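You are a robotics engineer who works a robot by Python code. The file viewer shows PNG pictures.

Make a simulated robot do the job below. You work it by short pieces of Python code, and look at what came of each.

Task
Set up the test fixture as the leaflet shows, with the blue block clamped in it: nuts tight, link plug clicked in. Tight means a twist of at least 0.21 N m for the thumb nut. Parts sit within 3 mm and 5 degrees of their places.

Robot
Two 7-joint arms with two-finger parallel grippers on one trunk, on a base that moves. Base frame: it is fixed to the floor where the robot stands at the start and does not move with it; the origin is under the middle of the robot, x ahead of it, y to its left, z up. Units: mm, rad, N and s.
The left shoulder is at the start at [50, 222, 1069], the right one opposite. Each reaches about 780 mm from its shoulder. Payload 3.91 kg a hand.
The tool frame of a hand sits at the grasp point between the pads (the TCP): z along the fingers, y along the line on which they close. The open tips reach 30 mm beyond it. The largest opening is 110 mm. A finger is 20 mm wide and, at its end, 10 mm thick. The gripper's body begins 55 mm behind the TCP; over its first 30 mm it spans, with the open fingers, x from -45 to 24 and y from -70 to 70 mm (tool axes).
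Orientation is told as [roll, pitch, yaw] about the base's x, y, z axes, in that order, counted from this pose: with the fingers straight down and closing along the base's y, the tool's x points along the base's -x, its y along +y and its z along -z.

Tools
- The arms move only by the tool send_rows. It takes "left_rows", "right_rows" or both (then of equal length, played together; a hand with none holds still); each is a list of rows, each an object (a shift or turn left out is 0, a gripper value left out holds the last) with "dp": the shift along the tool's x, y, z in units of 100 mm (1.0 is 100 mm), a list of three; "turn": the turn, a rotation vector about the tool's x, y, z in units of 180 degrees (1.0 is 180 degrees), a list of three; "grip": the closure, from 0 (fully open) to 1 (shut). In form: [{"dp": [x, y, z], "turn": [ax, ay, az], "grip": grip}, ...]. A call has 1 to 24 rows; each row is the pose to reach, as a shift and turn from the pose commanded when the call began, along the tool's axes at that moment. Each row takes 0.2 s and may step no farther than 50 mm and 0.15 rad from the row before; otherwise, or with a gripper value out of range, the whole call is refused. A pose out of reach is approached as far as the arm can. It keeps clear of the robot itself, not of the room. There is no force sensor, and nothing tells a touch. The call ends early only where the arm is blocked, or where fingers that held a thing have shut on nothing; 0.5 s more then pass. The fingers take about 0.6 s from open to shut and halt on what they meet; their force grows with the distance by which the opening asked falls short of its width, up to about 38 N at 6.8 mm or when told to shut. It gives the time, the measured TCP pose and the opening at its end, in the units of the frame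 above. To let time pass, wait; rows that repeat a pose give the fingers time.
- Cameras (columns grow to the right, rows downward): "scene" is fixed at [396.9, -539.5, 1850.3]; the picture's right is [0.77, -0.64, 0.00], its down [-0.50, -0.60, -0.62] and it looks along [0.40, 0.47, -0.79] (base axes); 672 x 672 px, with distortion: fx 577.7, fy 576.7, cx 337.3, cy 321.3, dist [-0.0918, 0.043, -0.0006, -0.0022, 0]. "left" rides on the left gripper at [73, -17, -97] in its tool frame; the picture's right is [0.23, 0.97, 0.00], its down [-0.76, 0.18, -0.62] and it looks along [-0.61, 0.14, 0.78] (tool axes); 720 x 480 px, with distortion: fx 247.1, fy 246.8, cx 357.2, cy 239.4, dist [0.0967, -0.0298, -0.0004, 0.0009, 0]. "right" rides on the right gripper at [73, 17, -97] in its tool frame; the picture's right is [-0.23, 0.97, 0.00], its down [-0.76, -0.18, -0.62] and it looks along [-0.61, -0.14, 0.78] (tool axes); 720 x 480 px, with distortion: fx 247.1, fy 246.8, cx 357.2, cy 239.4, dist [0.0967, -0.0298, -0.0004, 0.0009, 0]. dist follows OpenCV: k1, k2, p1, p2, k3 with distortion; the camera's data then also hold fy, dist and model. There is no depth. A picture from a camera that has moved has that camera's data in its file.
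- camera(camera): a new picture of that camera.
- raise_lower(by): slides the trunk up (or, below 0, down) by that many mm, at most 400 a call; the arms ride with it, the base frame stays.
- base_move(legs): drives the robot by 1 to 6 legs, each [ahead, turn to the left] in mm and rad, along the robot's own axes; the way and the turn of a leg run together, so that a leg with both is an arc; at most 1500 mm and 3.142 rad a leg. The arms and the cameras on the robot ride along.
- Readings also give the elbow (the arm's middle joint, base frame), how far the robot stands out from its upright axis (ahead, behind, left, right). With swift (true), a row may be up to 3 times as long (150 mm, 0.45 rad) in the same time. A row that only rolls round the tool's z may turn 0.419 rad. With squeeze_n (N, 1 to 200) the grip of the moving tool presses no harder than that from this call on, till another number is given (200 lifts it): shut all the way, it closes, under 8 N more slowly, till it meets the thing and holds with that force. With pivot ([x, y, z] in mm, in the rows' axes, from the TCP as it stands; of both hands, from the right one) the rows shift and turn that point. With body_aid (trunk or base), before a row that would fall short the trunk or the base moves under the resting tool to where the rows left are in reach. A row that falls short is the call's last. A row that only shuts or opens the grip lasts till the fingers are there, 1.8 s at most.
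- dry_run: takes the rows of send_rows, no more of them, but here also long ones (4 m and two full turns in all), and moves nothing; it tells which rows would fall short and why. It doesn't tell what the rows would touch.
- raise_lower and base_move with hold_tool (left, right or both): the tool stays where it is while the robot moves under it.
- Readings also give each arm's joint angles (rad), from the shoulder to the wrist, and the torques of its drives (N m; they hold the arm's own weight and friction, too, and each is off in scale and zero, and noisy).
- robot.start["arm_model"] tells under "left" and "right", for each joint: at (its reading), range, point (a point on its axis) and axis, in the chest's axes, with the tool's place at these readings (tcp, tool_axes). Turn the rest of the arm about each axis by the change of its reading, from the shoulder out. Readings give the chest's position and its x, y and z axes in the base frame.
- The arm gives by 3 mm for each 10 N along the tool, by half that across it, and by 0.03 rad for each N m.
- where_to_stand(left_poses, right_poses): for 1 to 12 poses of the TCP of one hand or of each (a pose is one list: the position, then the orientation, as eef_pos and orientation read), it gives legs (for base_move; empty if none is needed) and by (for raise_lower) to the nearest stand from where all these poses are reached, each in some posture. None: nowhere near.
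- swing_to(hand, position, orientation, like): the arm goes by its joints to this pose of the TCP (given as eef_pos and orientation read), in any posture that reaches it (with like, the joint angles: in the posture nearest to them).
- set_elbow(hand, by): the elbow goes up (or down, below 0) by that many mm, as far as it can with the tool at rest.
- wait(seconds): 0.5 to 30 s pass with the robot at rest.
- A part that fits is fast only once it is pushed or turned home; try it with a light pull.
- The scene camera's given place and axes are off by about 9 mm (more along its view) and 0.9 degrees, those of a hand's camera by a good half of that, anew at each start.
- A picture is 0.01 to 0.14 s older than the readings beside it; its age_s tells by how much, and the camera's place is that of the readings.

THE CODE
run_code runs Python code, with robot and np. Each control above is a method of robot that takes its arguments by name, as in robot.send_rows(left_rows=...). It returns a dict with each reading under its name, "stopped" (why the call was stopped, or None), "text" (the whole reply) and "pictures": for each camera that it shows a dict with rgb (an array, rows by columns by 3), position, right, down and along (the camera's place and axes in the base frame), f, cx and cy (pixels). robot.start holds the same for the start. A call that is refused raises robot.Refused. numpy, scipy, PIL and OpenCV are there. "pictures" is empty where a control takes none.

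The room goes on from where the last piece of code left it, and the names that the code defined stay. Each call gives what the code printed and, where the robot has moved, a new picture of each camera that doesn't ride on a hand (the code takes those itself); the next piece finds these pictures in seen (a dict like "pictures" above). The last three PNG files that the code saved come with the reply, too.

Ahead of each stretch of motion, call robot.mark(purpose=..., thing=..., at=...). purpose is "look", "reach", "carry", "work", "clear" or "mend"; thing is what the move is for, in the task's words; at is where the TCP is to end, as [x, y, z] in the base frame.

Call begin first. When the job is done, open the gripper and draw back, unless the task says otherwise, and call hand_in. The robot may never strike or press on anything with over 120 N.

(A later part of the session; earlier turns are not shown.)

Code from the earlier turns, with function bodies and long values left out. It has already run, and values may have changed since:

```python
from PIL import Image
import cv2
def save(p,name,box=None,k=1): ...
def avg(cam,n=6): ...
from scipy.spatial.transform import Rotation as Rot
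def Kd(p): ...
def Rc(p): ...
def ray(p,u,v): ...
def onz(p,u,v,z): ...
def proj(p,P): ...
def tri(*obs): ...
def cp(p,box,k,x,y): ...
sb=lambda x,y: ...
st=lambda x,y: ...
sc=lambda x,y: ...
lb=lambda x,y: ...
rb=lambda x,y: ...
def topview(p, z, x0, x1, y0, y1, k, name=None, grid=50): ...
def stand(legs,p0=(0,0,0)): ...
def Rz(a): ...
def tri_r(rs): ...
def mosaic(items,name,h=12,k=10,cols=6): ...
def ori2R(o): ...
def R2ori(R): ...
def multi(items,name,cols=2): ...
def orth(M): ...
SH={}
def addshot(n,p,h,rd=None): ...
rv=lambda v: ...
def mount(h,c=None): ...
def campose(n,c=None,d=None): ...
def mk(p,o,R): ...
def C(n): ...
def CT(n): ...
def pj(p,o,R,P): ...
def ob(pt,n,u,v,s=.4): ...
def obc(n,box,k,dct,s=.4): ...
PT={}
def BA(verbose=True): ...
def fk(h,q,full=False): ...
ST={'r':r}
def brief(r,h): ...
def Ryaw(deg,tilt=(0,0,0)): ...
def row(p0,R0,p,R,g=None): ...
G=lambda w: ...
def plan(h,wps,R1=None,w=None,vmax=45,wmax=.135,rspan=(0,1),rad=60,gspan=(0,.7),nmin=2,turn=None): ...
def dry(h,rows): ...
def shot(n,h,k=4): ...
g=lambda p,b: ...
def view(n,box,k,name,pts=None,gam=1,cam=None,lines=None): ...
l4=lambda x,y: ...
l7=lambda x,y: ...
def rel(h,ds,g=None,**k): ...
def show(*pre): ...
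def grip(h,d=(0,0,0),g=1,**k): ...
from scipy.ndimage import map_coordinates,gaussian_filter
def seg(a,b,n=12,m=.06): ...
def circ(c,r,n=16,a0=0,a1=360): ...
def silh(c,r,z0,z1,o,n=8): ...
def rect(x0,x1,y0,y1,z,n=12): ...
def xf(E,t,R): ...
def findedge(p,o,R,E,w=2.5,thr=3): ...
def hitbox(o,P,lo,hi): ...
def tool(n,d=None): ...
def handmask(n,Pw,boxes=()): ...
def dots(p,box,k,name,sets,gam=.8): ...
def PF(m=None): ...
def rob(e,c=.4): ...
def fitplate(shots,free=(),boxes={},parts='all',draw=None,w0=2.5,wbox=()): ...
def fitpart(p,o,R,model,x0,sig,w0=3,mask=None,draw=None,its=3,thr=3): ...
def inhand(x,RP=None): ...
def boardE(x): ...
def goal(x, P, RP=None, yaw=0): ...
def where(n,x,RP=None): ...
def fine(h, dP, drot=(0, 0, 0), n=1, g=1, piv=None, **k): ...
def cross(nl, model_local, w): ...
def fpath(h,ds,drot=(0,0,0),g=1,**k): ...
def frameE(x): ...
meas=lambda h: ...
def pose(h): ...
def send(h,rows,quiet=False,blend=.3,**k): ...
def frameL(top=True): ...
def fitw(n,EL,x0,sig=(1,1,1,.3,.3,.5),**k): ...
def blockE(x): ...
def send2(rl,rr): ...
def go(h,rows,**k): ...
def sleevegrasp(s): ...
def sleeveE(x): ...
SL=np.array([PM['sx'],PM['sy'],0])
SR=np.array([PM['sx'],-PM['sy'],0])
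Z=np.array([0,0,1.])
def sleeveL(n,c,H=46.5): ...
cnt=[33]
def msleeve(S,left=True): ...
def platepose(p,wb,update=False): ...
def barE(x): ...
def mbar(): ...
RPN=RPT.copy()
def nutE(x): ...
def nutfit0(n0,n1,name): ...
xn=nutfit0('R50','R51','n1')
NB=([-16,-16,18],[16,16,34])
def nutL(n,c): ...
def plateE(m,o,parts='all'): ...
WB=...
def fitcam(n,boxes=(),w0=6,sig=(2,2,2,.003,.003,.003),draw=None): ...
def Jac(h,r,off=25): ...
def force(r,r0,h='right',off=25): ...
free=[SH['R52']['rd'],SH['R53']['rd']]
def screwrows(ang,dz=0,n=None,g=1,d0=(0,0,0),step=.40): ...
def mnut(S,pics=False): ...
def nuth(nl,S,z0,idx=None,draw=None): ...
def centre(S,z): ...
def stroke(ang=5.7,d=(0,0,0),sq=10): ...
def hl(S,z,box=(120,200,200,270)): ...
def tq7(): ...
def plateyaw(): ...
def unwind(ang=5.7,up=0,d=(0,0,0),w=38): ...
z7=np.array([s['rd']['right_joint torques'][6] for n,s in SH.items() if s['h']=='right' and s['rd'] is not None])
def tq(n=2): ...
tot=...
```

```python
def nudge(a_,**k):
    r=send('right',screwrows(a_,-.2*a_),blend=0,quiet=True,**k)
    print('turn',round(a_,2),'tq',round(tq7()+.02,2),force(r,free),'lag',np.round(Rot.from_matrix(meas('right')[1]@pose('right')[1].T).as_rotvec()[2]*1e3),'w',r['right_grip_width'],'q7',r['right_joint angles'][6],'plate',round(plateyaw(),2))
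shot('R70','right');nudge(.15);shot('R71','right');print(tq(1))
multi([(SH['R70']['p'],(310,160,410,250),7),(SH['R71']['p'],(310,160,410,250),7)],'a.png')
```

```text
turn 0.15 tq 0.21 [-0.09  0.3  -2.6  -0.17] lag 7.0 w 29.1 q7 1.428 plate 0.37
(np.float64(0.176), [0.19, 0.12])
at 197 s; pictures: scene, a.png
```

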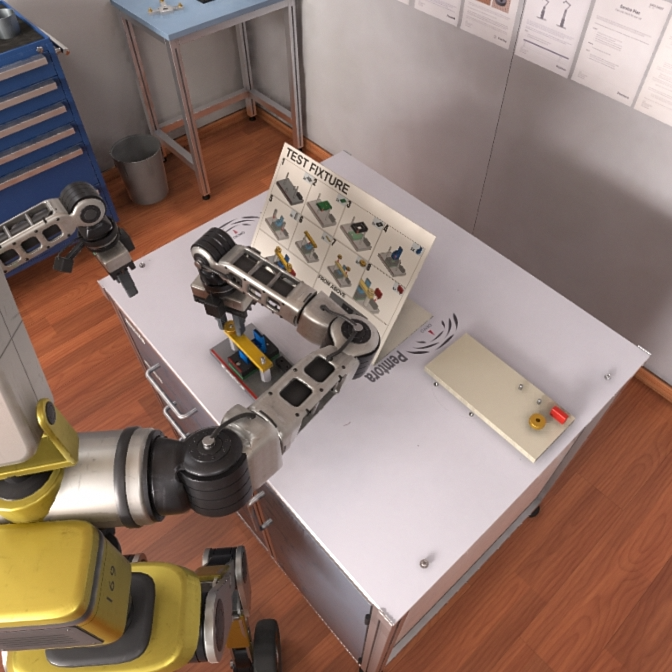

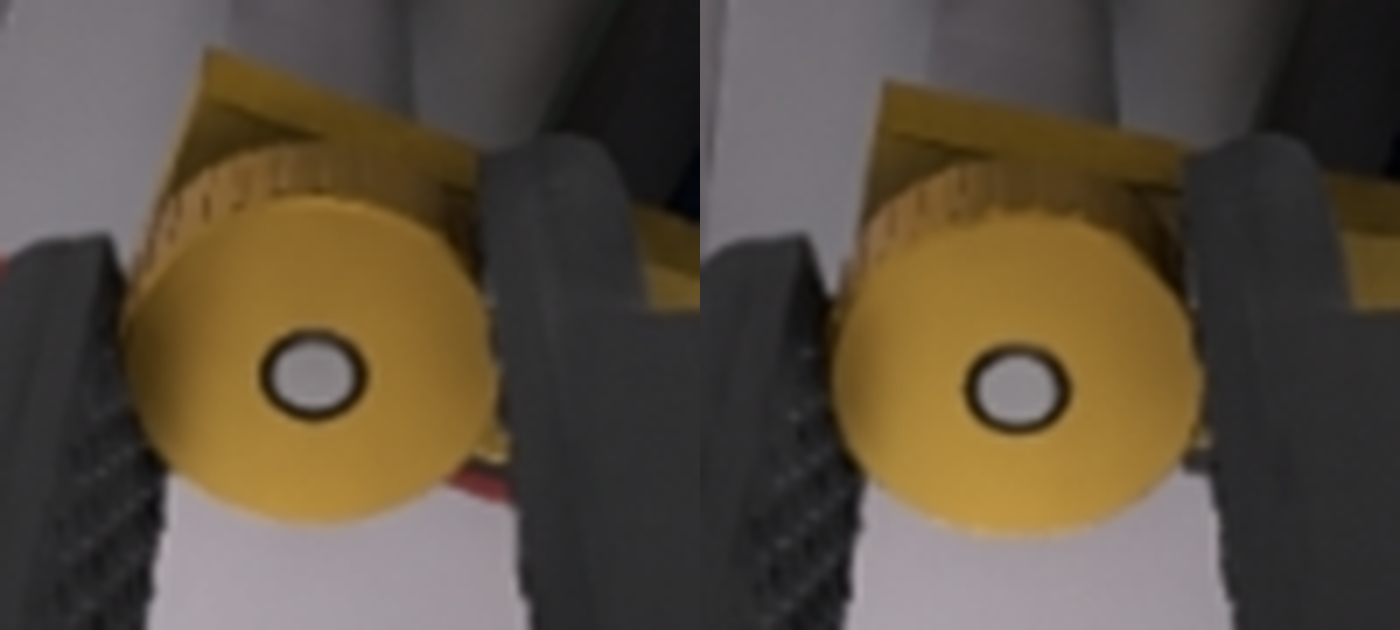

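```python
send('right',[dict(grip=1)],squeeze_n=200,blend=0);shot('R72','right')
nudge(.15);shot('R73','right')
multi([(SH['R72']['p'],(310,160,410,250),7),(SH['R73']['p'],(310,160,410,250),7)],'a.png')
```

```text
t 197.2 None right [681.0, 148.1, 974.7] [0.001, -0.004, -2.669] w 29.0 err [ 0.3 -1.8 -1.7] [-2.  5.  7.] 
  q [1.312, 0.775, -1.206, 1.758, -1.719, 1.784, 1.428] tq [10.75, 0.67, 5.45, 0.41, 0.08, 0.03, 0.07]
turn 0.15 tq 0.25 [ 0.11 -0.21 -0.49 -0.2 ] lag 10.0 w 28.8 q7 1.573 plate 0.4
at 198 s; pictures: scene, a.png
```

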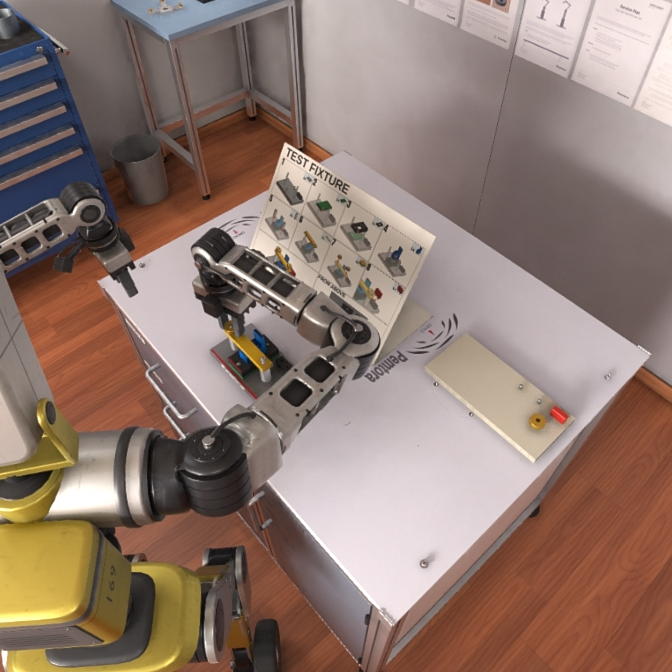

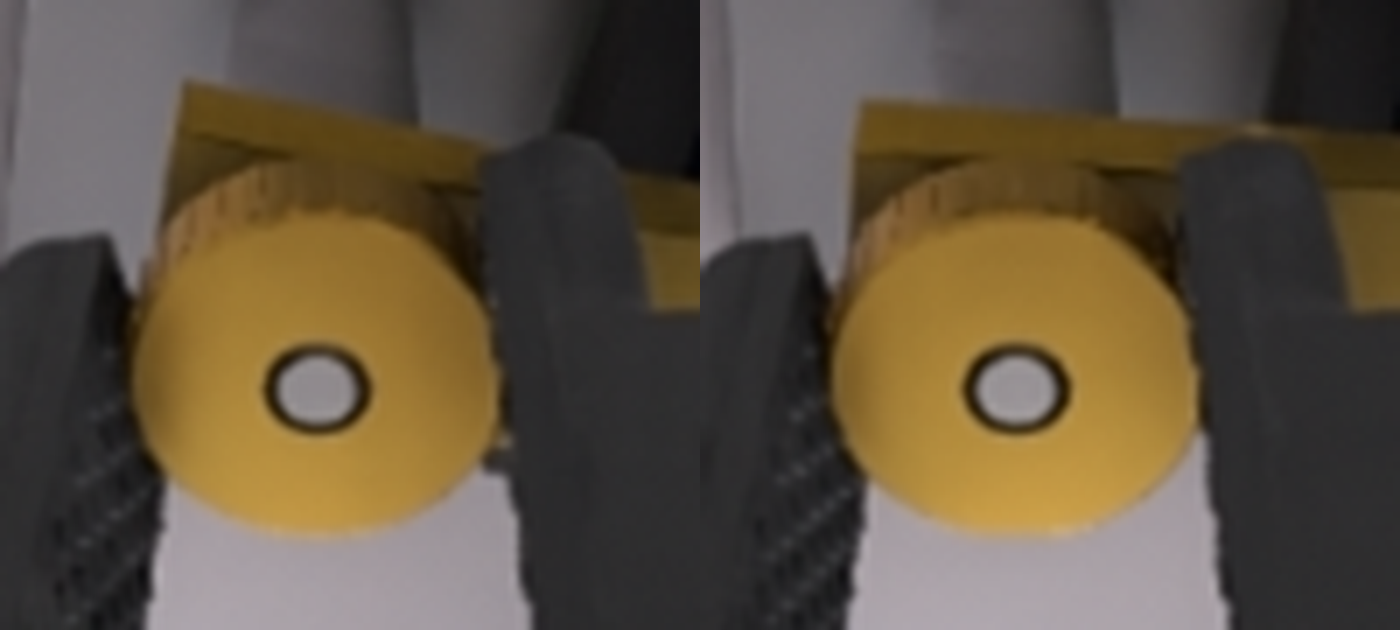

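```python
def rim(n):
    p=SH[n]['p'];x0=xn.copy();x0[2]=19.3
    best=None
    import io,contextlib
    def nE(x): return nutE(x)[24:]
    with contextlib.redirect_stdout(io.StringIO()): x=fitpart(p,*mount('right'),nE,x0,[2,1,1,.1,.1,.01,.01,.02,.1],w0=4,its=5)
    a,A=inhand(x,RPN);an=np.radians(np.linspace(15,150,1080));zz=np.linspace(-9.5,0,70)
    AN,ZZ=np.meshgrid(an,zz);P=np.stack([15*np.cos(AN),15*np.sin(AN),ZZ],-1)@A.T+a
    uv=pj(p,*mount('right'),P).astype(np.float32);im=cv2.remap(p['rgb'],uv[...,0],uv[...,1],cv2.INTER_CUBIC).astype(float).mean(2)
    im=im/gaussian_filter(im,(3,40));im=np.clip((im-1)*700+128,0,255).astype(np.uint8);cv2.putText(im,n,(2,14),0,.5,255,1);print(n,x[:3]);return im
ims=[rim(n) for n in('R67','R68','R69','R70','R71','R72','R73')]
Image.fromarray(np.vstack([np.pad(i,((0,4),(0,0))) for i in ims])).save('a.png')
```

```text
R67 [-0.25 -0.16 18.65]
R68 [-0.4  -0.05 18.85]
R69 [-0.05 -0.08 18.74]
R70 [-0.16 -0.18 18.81]
R71 [-1.28 -0.03 18.5 ]
R72 [-1.33 -0.1  18.53]
R73 [-1.48 -0.3  18.74]
at 198 s; pictures: a.png
```

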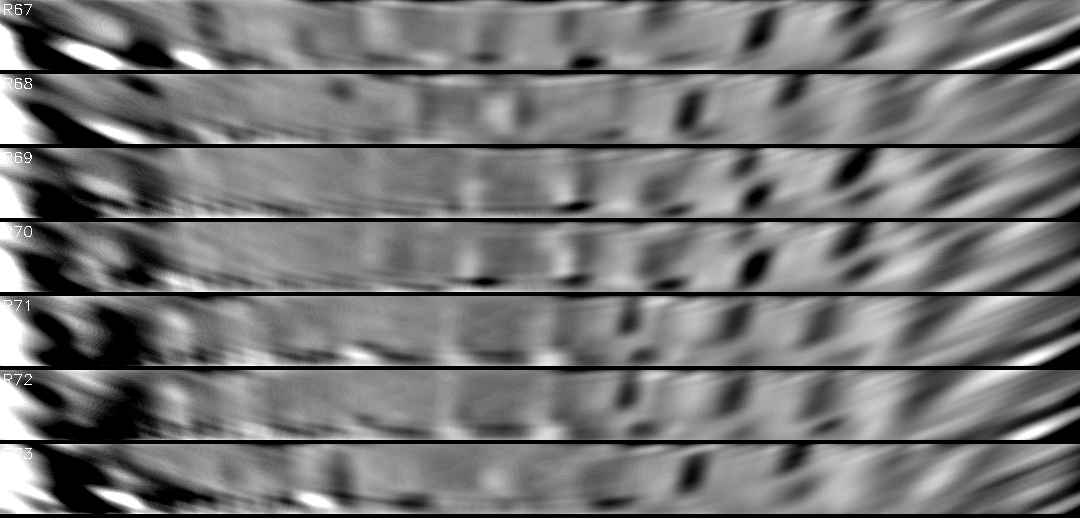

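```python
nudge(.03);nudge(.03);shot('R74','right')
Image.fromarray(np.vstack([np.pad(rim(n),((0,4),(0,0))) for n in('R73','R74')])).save('a.png')
```

```text
turn 0.03 tq 0.12 [ 0.27 -0.15  0.13 -0.08] lag 7.0 w 28.5 q7 1.607 plate 0.35
turn 0.03 tq 0.14 [ 0.35 -0.16 -0.89 -0.1 ] lag 10.0 w 28.4 q7 1.634 plate 0.36
R73 [-1.48 -0.3  18.74]
R74 [-1.36 -0.27 18.66]
at 199 s; pictures: scene, a.png
```

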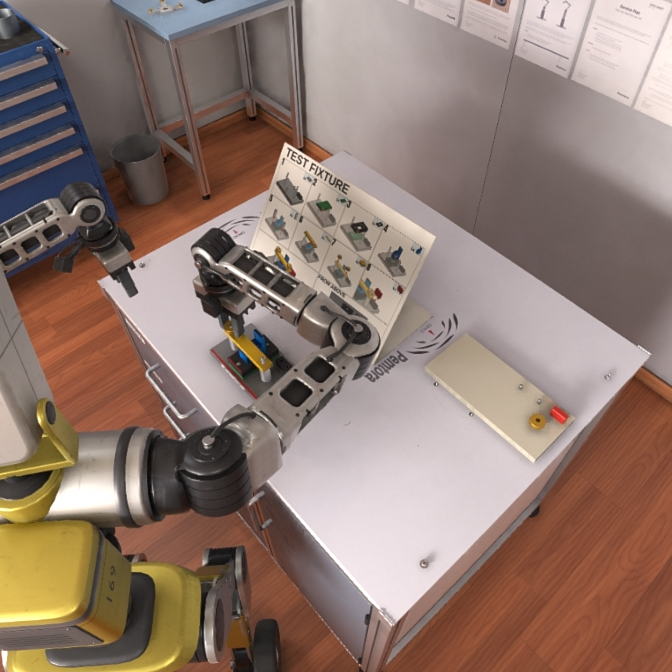

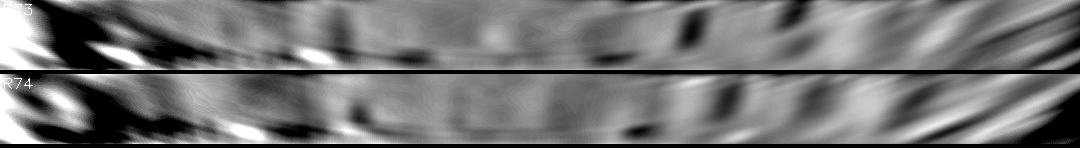

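```python
for i in range(6):
    nudge(.1)
    if tq7()>.33: break
shot('R75','right')
Image.fromarray(np.vstack([np.pad(rim(n),((0,4),(0,0))) for n in('R74','R75')])).save('a.png')
```

```text
turn 0.1 tq 0.48 [ 0.57  0.03 -0.6  -0.44] lag 16.0 w 28.4 q7 1.728 plate 0.35
R74 [-1.36 -0.27 18.66]
R75 [-1.13 -0.29 18.64]
at 200 s; pictures: scene, a.png
```

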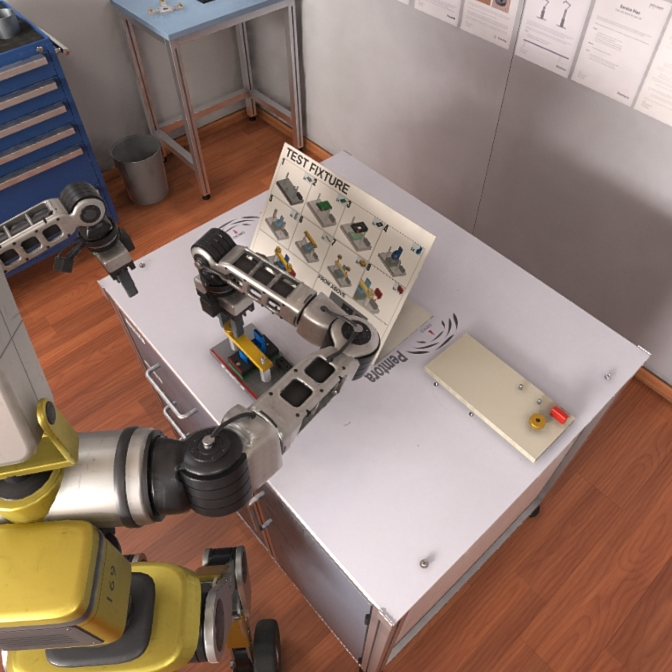

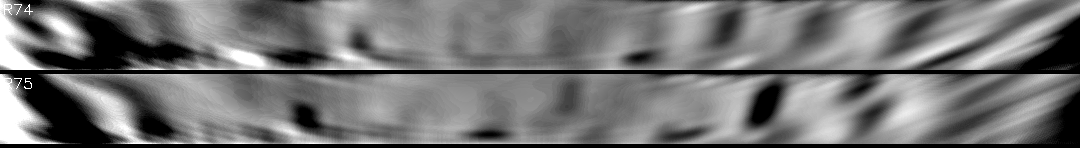

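```python
robot.mark(purpose='clear',thing='first thumb nut',at=[681,148,1020])
grip('right',g=G(42),blend=.8);p0,R0_=pose('right')
gn=np.r_[PT['n2'][:2],917.8];Rn=Ryaw(-24)
robot.mark(purpose='reach',thing='second thumb nut',at=gn.tolist())
rows=plan('right',[p0+[0,0,60],[775,-170,1030],gn+[-10,0,80],gn+[0,0,24]],Rn,rad=100,rspan=(0,.97),wmax=.148);print(len(rows))
go('right',rows);shot('R76','right');shot('L76','left');print(nuth('L76',SL,71.8))
view('R76',(230,80,490,280),4,'a.png',{k:PT[k] for k in PT if k[0] in 'nr'},.8,lines=[circ(PT['n2'],r_,41,0,359.9)[:,:3] for r_ in(15,4.2)]);view('L76',(0,110,260,280),4,'b.png');
```

```text
t 200.1 None right [680.7, 147.8, 974.5] [-0.001, -0.002, -2.98] w 42.1 err [ 0.  -2.1 -1.8] [1. 4. 6.] 
  q [1.3, 0.773, -1.19, 1.761, -1.726, 1.791, 1.737] tq [11.23, 0.85, 6.09, 0.72, 0.01, 0.03, 0.03]
20
t 204.6 None right [1016.8, -369.0, 942.4] [-0.001, 0.001, -0.417] w 42.1 err [0.  0.2 0.6] [-1.  1.  2.] 
  q [1.194, 1.531, -1.297, 0.534, -1.491, 1.506, -2.761] tq [3.19, 6.83, 3.03, -0.45, 0.1, -0.06, 0.03]
L76 106 med px 0.32 [-0.41 -0.25 -0.04  0.    0.46 -0.69]
  n 50 / 60 med px 0.16 x [-8.03 51.87 71.91 -0.   -0.   -0.  ]
71.91148447661354
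at 205 s; pictures: scene, a.png, b.png
```

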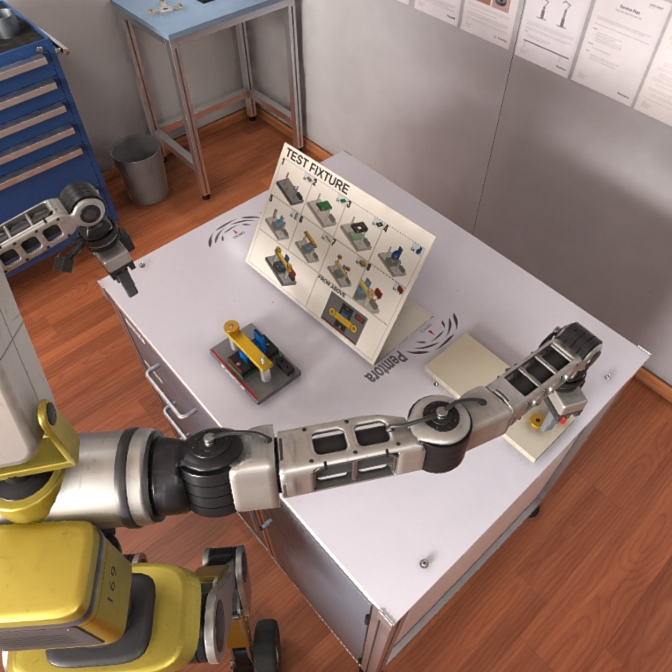

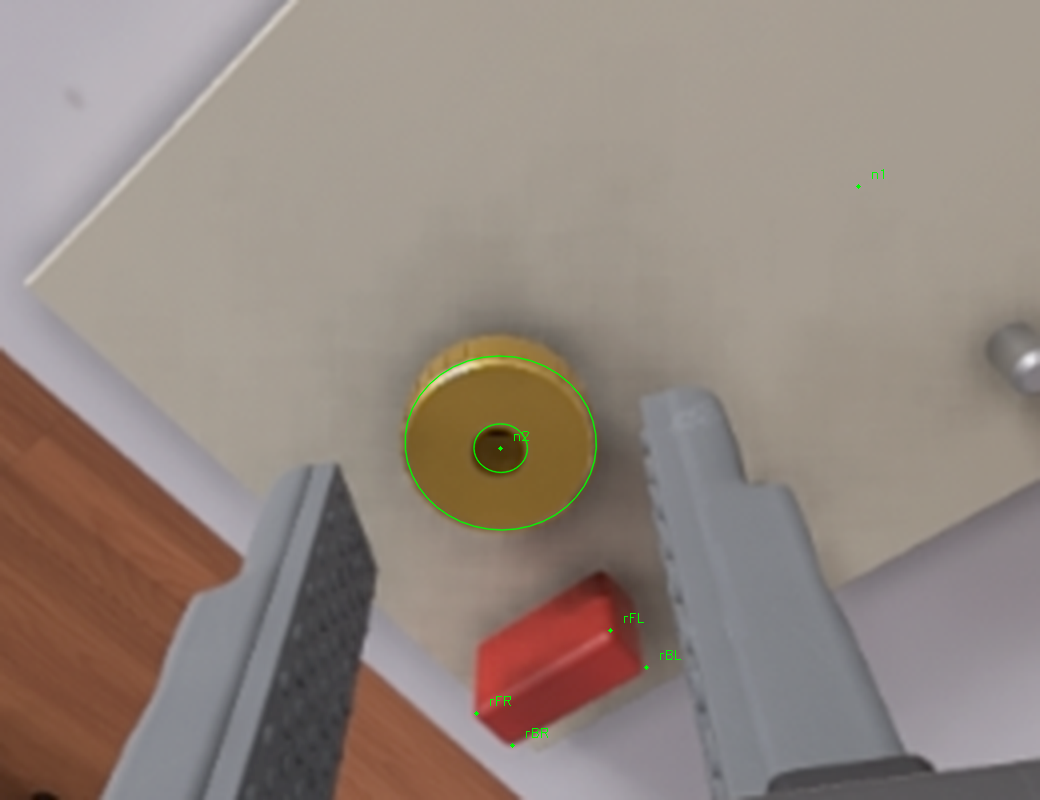

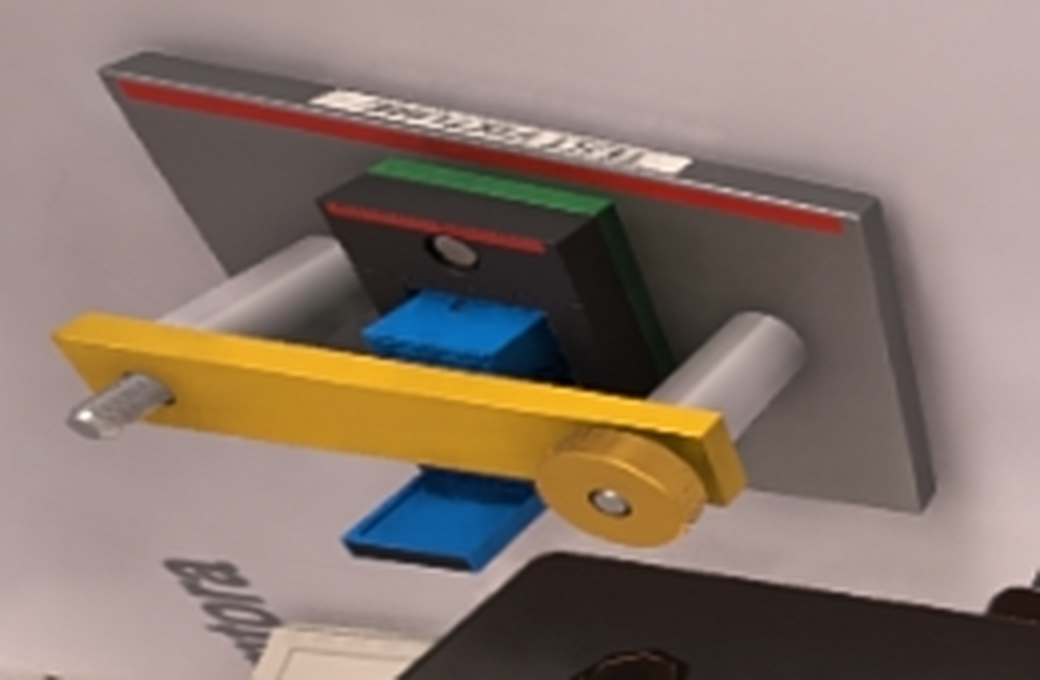

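```python
go('right',plan('right',[gn+[0,-.3,0]],Rn,vmax=10))
grip('right');shot('R77','right')
robot.mark(purpose='carry',thing='second thumb nut',at=[684.3,44,980])
rel('right',[[0,0,3],[0,0,11],[0,0,25]],g=1);shot('R78','right')
assert ST['r']['right_grip_width']>27
xn=nutfit0('R77','R78','n2')
tg,Rt=goal(xn,SR+92*Z,RPN,yaw=179);p0,_=pose('right')
go('right',plan('right',[p0+[-15,5,75],[765,-180,1035],[tg[0]-.5,tg[1],1030],tg+[-.5,.5,0]],Rt,w=0,gspan=(0,1),rad=100,rspan=(0,.9)))
free=[ST['r']];cnt[0]=79;WB+=[([-22,38,57],[6,66,72])];e=mnut(SR,True)
```

```text
t 205.6 None right [1015.1, -368.5, 919.0] [-0.003, 0.0, -0.418] w 42.1 err [-1.7  1.   1.2] [-3.  1.  1.] 
  q [1.107, 1.513, -1.34, 0.513, -1.382, 1.436, -2.775] tq [3.51, 7.78, 2.85, -1.52, 0.08, 0.01, -0.01]
t 206.6 None right [1015.1, -368.5, 919.0] [-0.003, 0.0, -0.418] w 28.6 err [-1.2  0.7  0.8] [-2.  1.  1.] 
  q [1.107, 1.513, -1.34, 0.511, -1.382, 1.436, -2.775] tq [3.75, 7.86, 3.07, -1.63, 0.01, -0.02, -0.01]
t 207.6 None right [1016.3, -369.9, 943.9] [-0.003, 0.0, -0.418] w 28.6 err [ 0.4 -0.9  0.5] [-1.  1.  0.] 
  q [1.187, 1.525, -1.285, 0.522, -1.497, 1.508, -2.766] tq [3.72, 6.14, 3.72, -0.88, -0.01, 0.08, -0.05]
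[-1.36 -0.53 20.92 -0.17  0.04  0.    4.   15.2  10.  ]
  n 52 / 52 med px 0.07 x [-1.36 -0.19 20.93 -0.17  0.04 -0.    4.24 15.08  9.48]
  n 49 / 52 med px 0.08 x [-1.39 -0.21 20.93 -0.16  0.05 -0.    4.26 14.97  9.67]
t 211.8 None right [683.1, 44.8, 996.4] [-0.002, -0.003, 1.579] w 28.6 err [-0.5  1.9 -1.2] [ 2.  1. -6.] 
  q [1.337, 1.136, -1.19, 2.119, -1.571, 1.761, -2.793] tq [8.36, 2.25, 5.82, -0.54, -0.01, -0.09, -0.11]
R79 58 med 0.17 [ 3.59  2.79 -8.97  0.9  -0.82 -2.25]
  n 49 / 52 med px 0.08 x [-0.88 -0.08 20.03  0.29 -0.35  0.    4.2  14.98  9.66]
R79 RIGHT top [ 3.05  4.62 81.7 ] free fit [ 2.9   4.11 82.59] tool axis deg [-0.15 -0.18] F [0. 0. 0. 0.]
at 212 s; pictures: scene, R78.png, a.png, b.png
```

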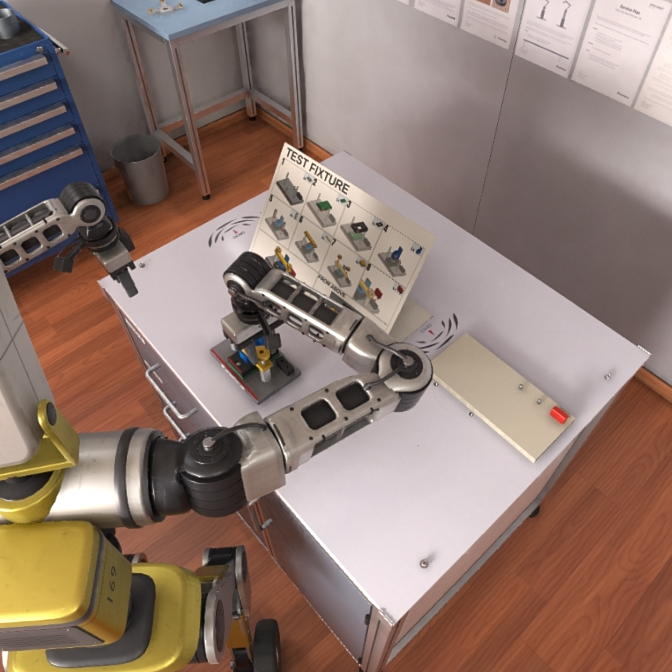

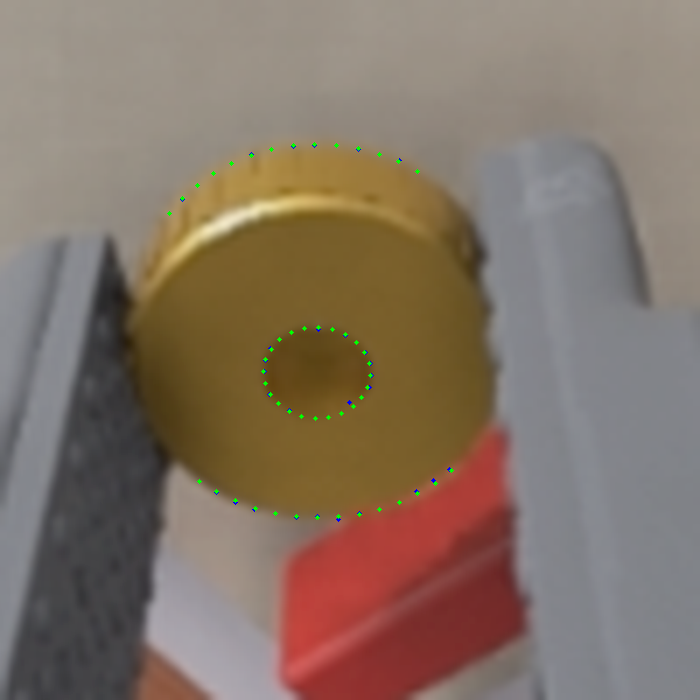

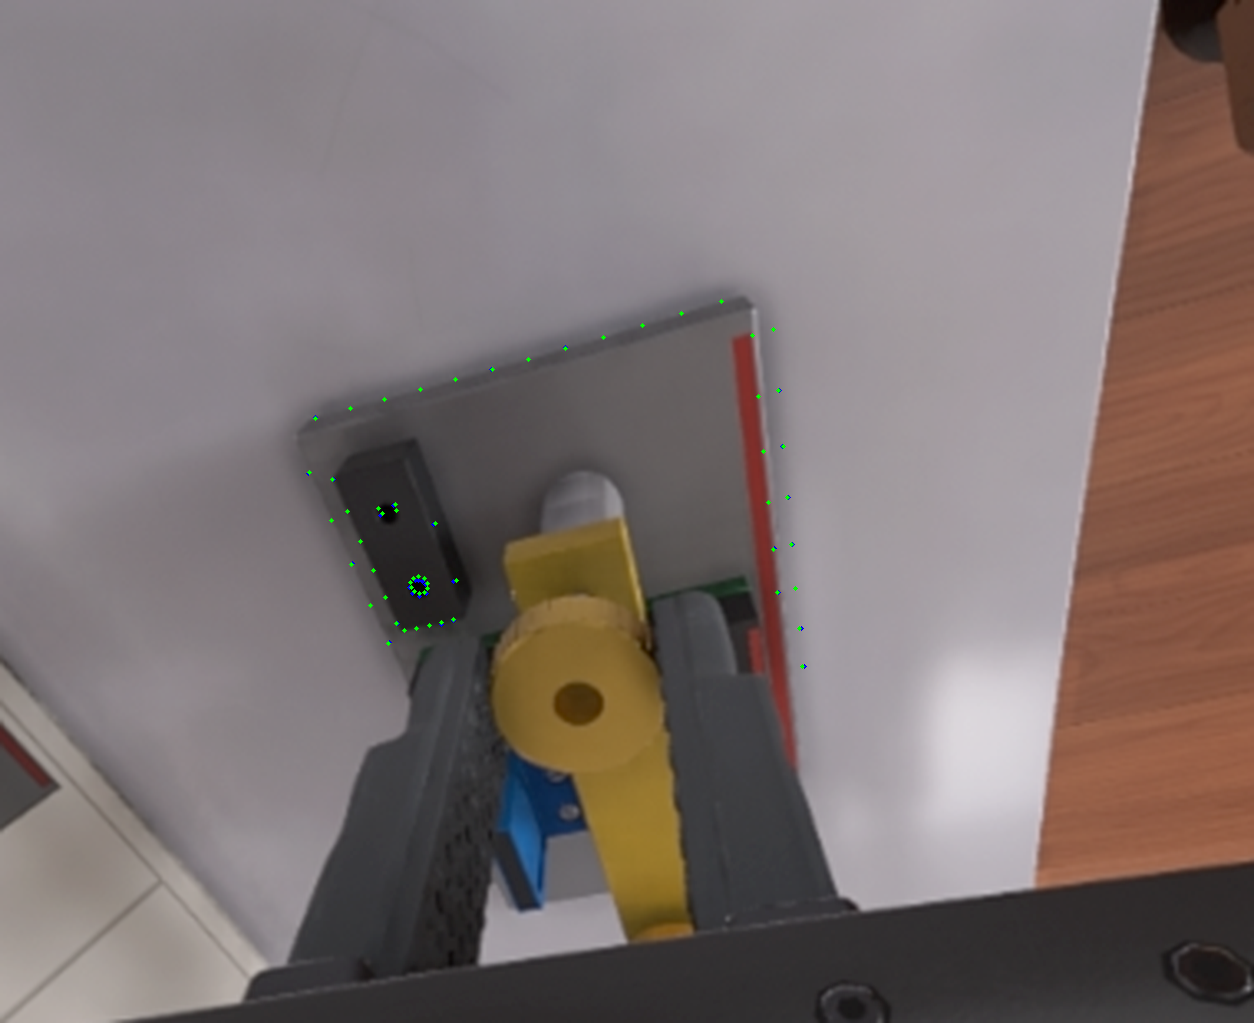

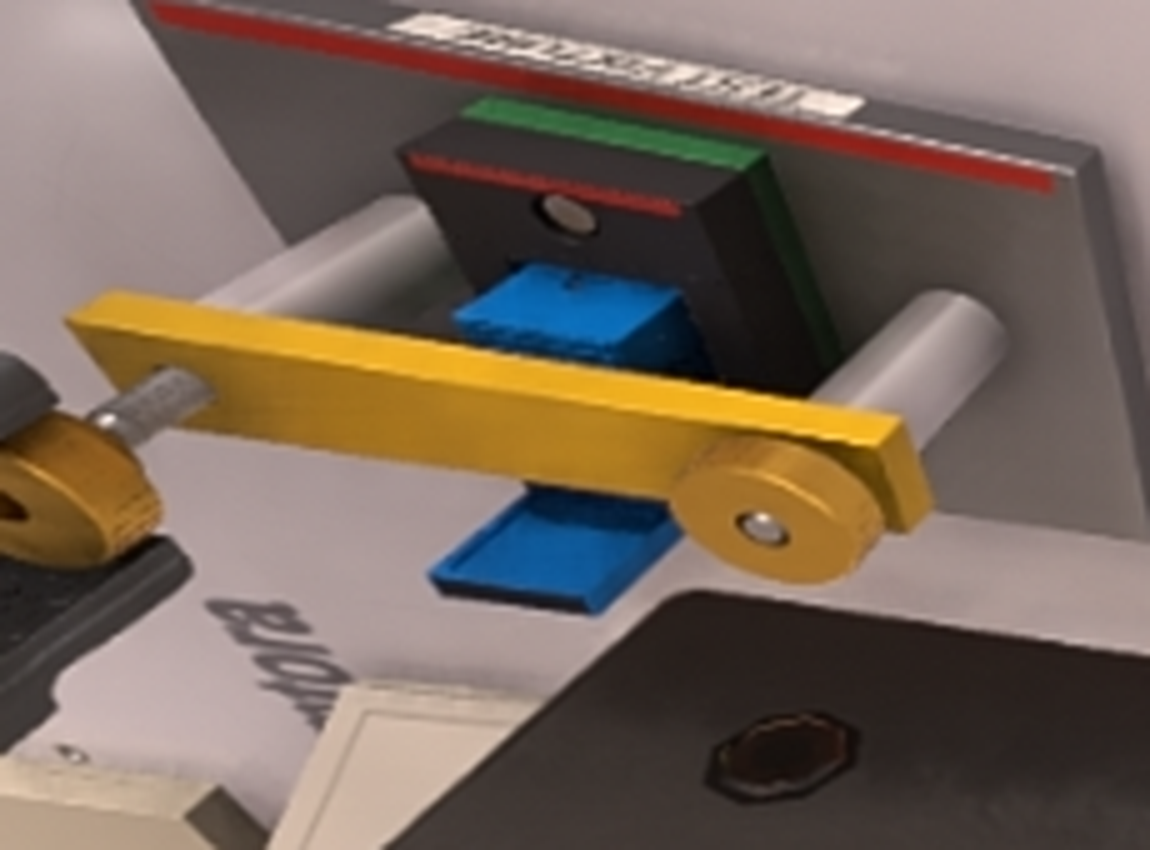

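```python
fitplate(['R79'],boxes={'R79':[NB]},wbox=WB,draw=('R79',(120,0,560,330),3,'a.png'))
print(where('R79',xn,RPN)[0]-SR)
fitplate(['L79'],wbox=WB)
c=SR+np.array([-1,2,91.])
x=fitw('L79',nutL('L79',c),np.r_[c,0,0,0],(2,2,2,.01,.01,.01),w0=4,draw=((0,130,200,290),6,'b.png'))
print(x[:3]-SR)
save(SH['R79']['p'],'c.png',(0,0,720,480),1.8)
```

```text
R79 64 med px 0.13 [ 0.43 -1.19 -0.25 -0.5  -0.15 -0.33]
[-0.25  0.72 90.42]
L79 91 med px 0.26 [-0.46 -0.16  0.19  0.    0.29 -0.87]
  n 22 / 60 med px 0.14 x [ -9.5  -50.55  92.08  -0.    -0.     0.  ]
[-1.48  1.62 92.08]
at 212 s; pictures: a.png, b.png, c.png
```

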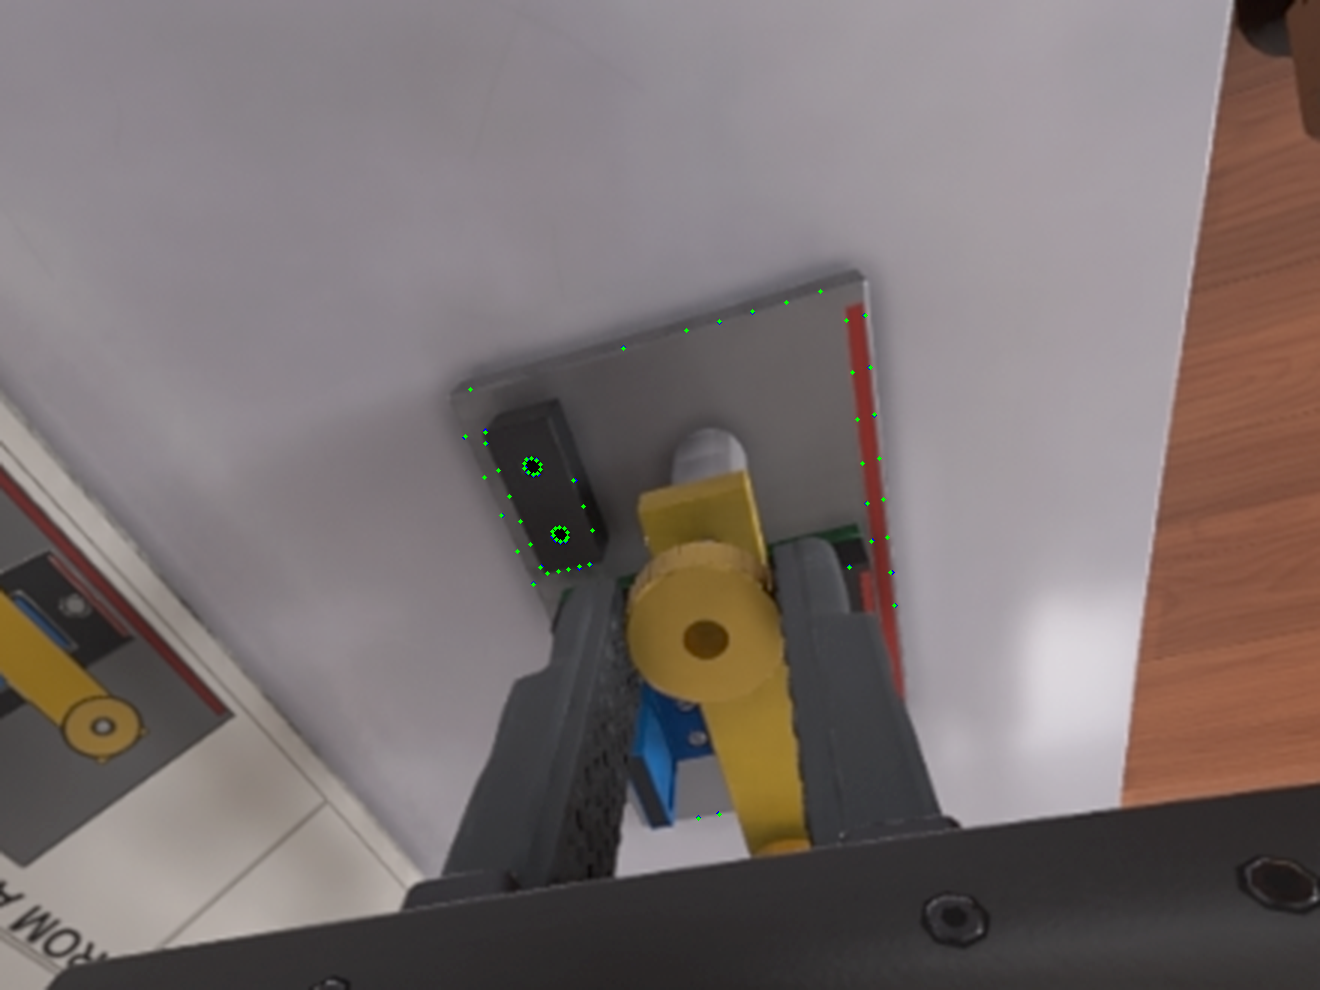

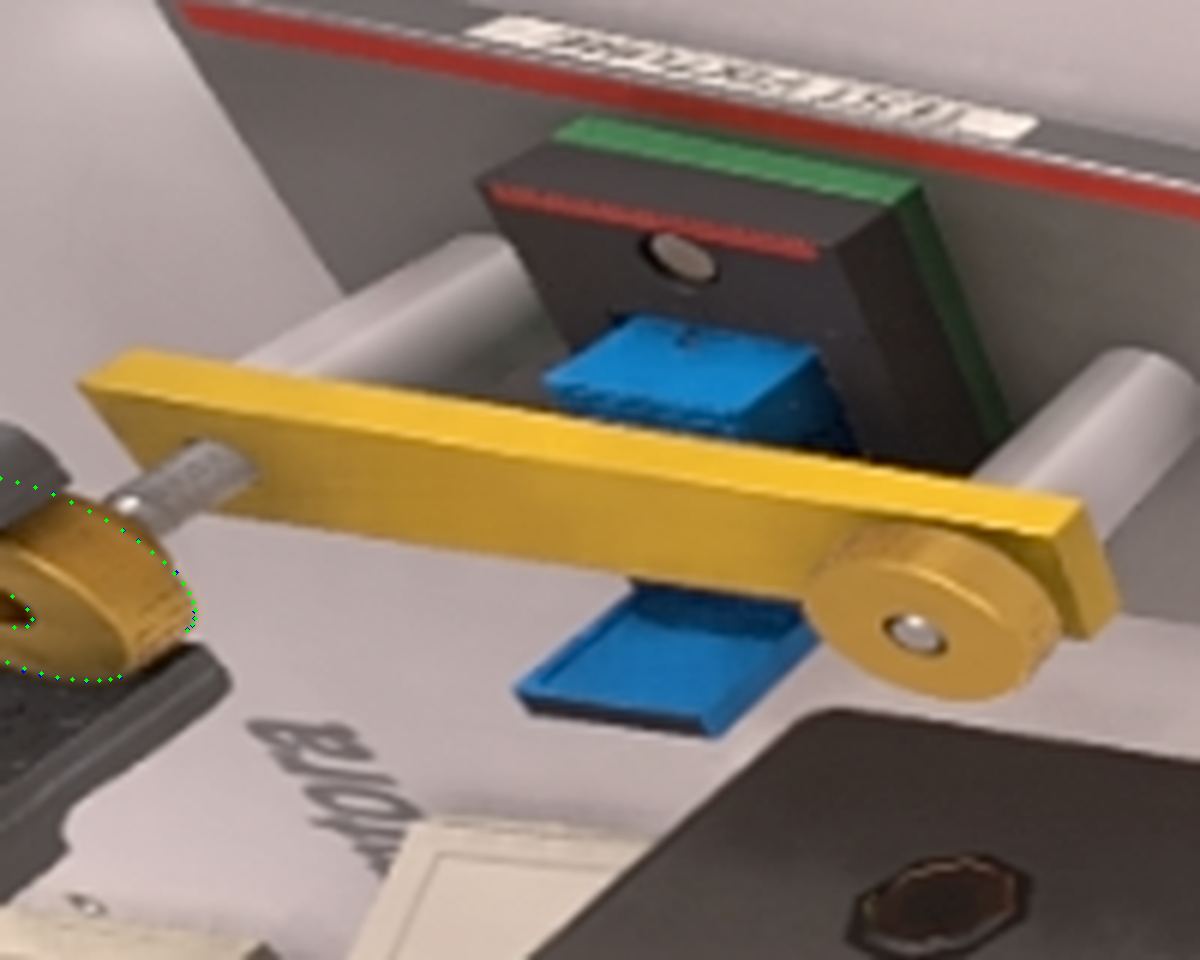

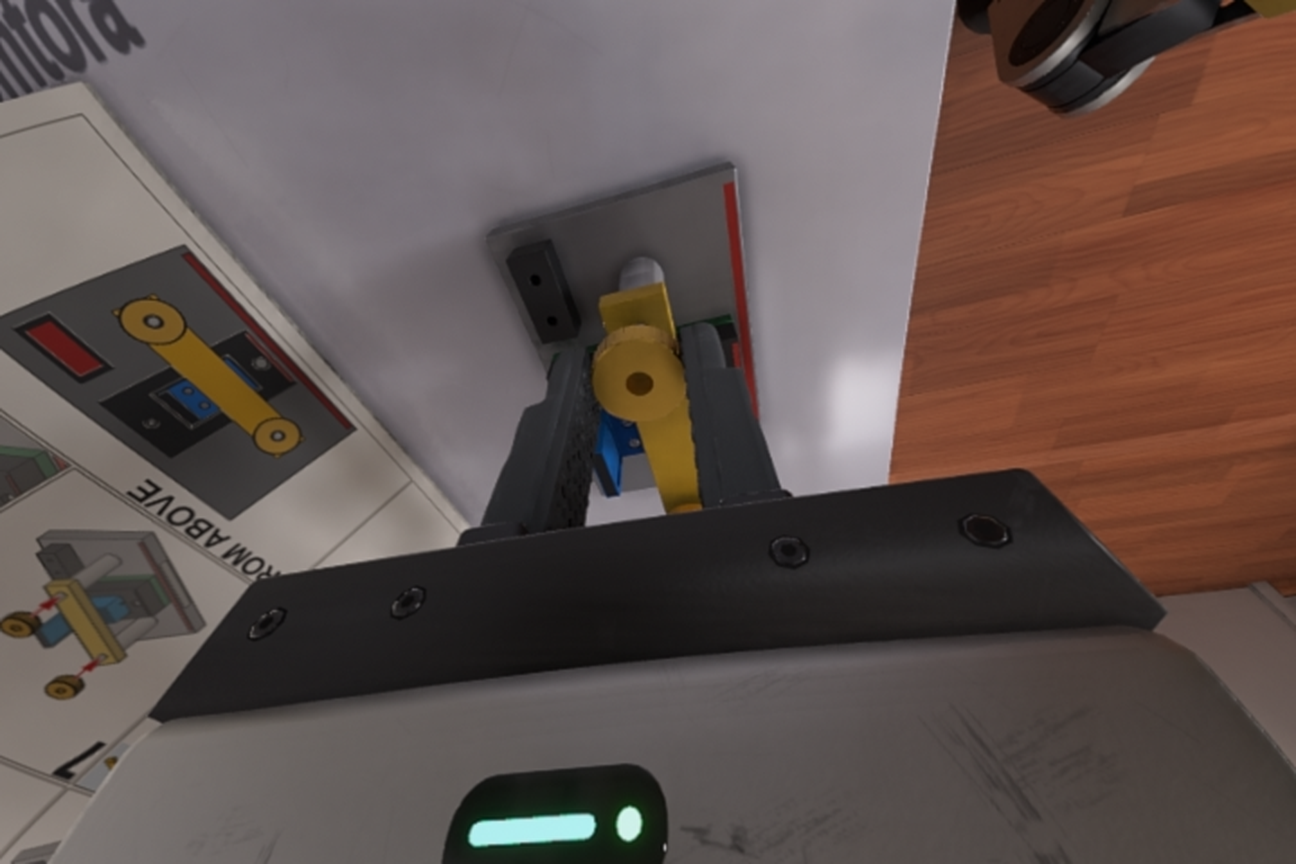

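```python
def mnut2(S,z0,pics=True):
    n='R%d'%cnt[0];nl='L%d'%cnt[0];cnt[0]+=1;shot(n,'right');shot(nl,'left')
    fitplate([n],boxes={n:[NB]},wbox=WB,draw=(n,(180,0,560,310),3.3,'a.png') if pics else None)
    x=fitpart(SH[n]['p'],*mount('right'),nutE,xn,[2,2,2,1,1,.01,.3,.02,.2],w0=4,its=4);w=where(n,xn,RPN)
    t_,R_=tool(n);ax=-PF()[1].T@R_[:,2];print(n,'RIGHT top',w[0]-S,'free fit',where(n,x,RPN)[0]-S,'tool axis deg',np.degrees(ax[:2]),'F',force(ST['r'],free))
    h=nuth(nl,S,z0,draw=((0,130,200,290),6,'b.png') if pics else None);print('left height',h)
robot.mark(purpose='carry',thing='thumb nut',at=[683.4,44.4,982])
fpath('right',[[.35,-.4,-2],[.35,-.4,-5],[.35,-.4,-8],[.35,-.4,-10]])
mnut2(SR,81.5)
```

```text
t 212.9 None right [684.0, 43.6, 986.8] [0.0, -0.003, 1.578] w 28.6 err [ 0.2  0.5 -0.4] [ 2.  3. -5.] 
  q [1.314, 1.143, -1.199, 2.121, -1.59, 1.738, -2.801] tq [7.99, 1.81, 5.65, -0.12, -0.26, 0.22, 0.05]
R80 59 med px 0.15 [-0.57 -1.19 -0.3  -0.45  0.41 -0.11]
  n 52 / 52 med px 0.06 x [-0.92 -0.07 20.09  0.3  -0.31 -0.    4.12 14.98  9.67]
R80 RIGHT top [ 0.65  0.4  80.83] free fit [ 0.5  -0.07 81.67] tool axis deg [ 0.01 -0.17] F [ 1.03 -0.94 -0.56 -0.13]
L80 91 med px 0.32 [-0.37  0.02  0.12  0.15  0.23 -0.67]
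  n 39 / 60 med px 0.25 x [ -8.02 -52.47  81.68  -0.    -0.     0.  ]
left height 81.67835913370418
at 213 s; pictures: scene, a.png, b.png
```

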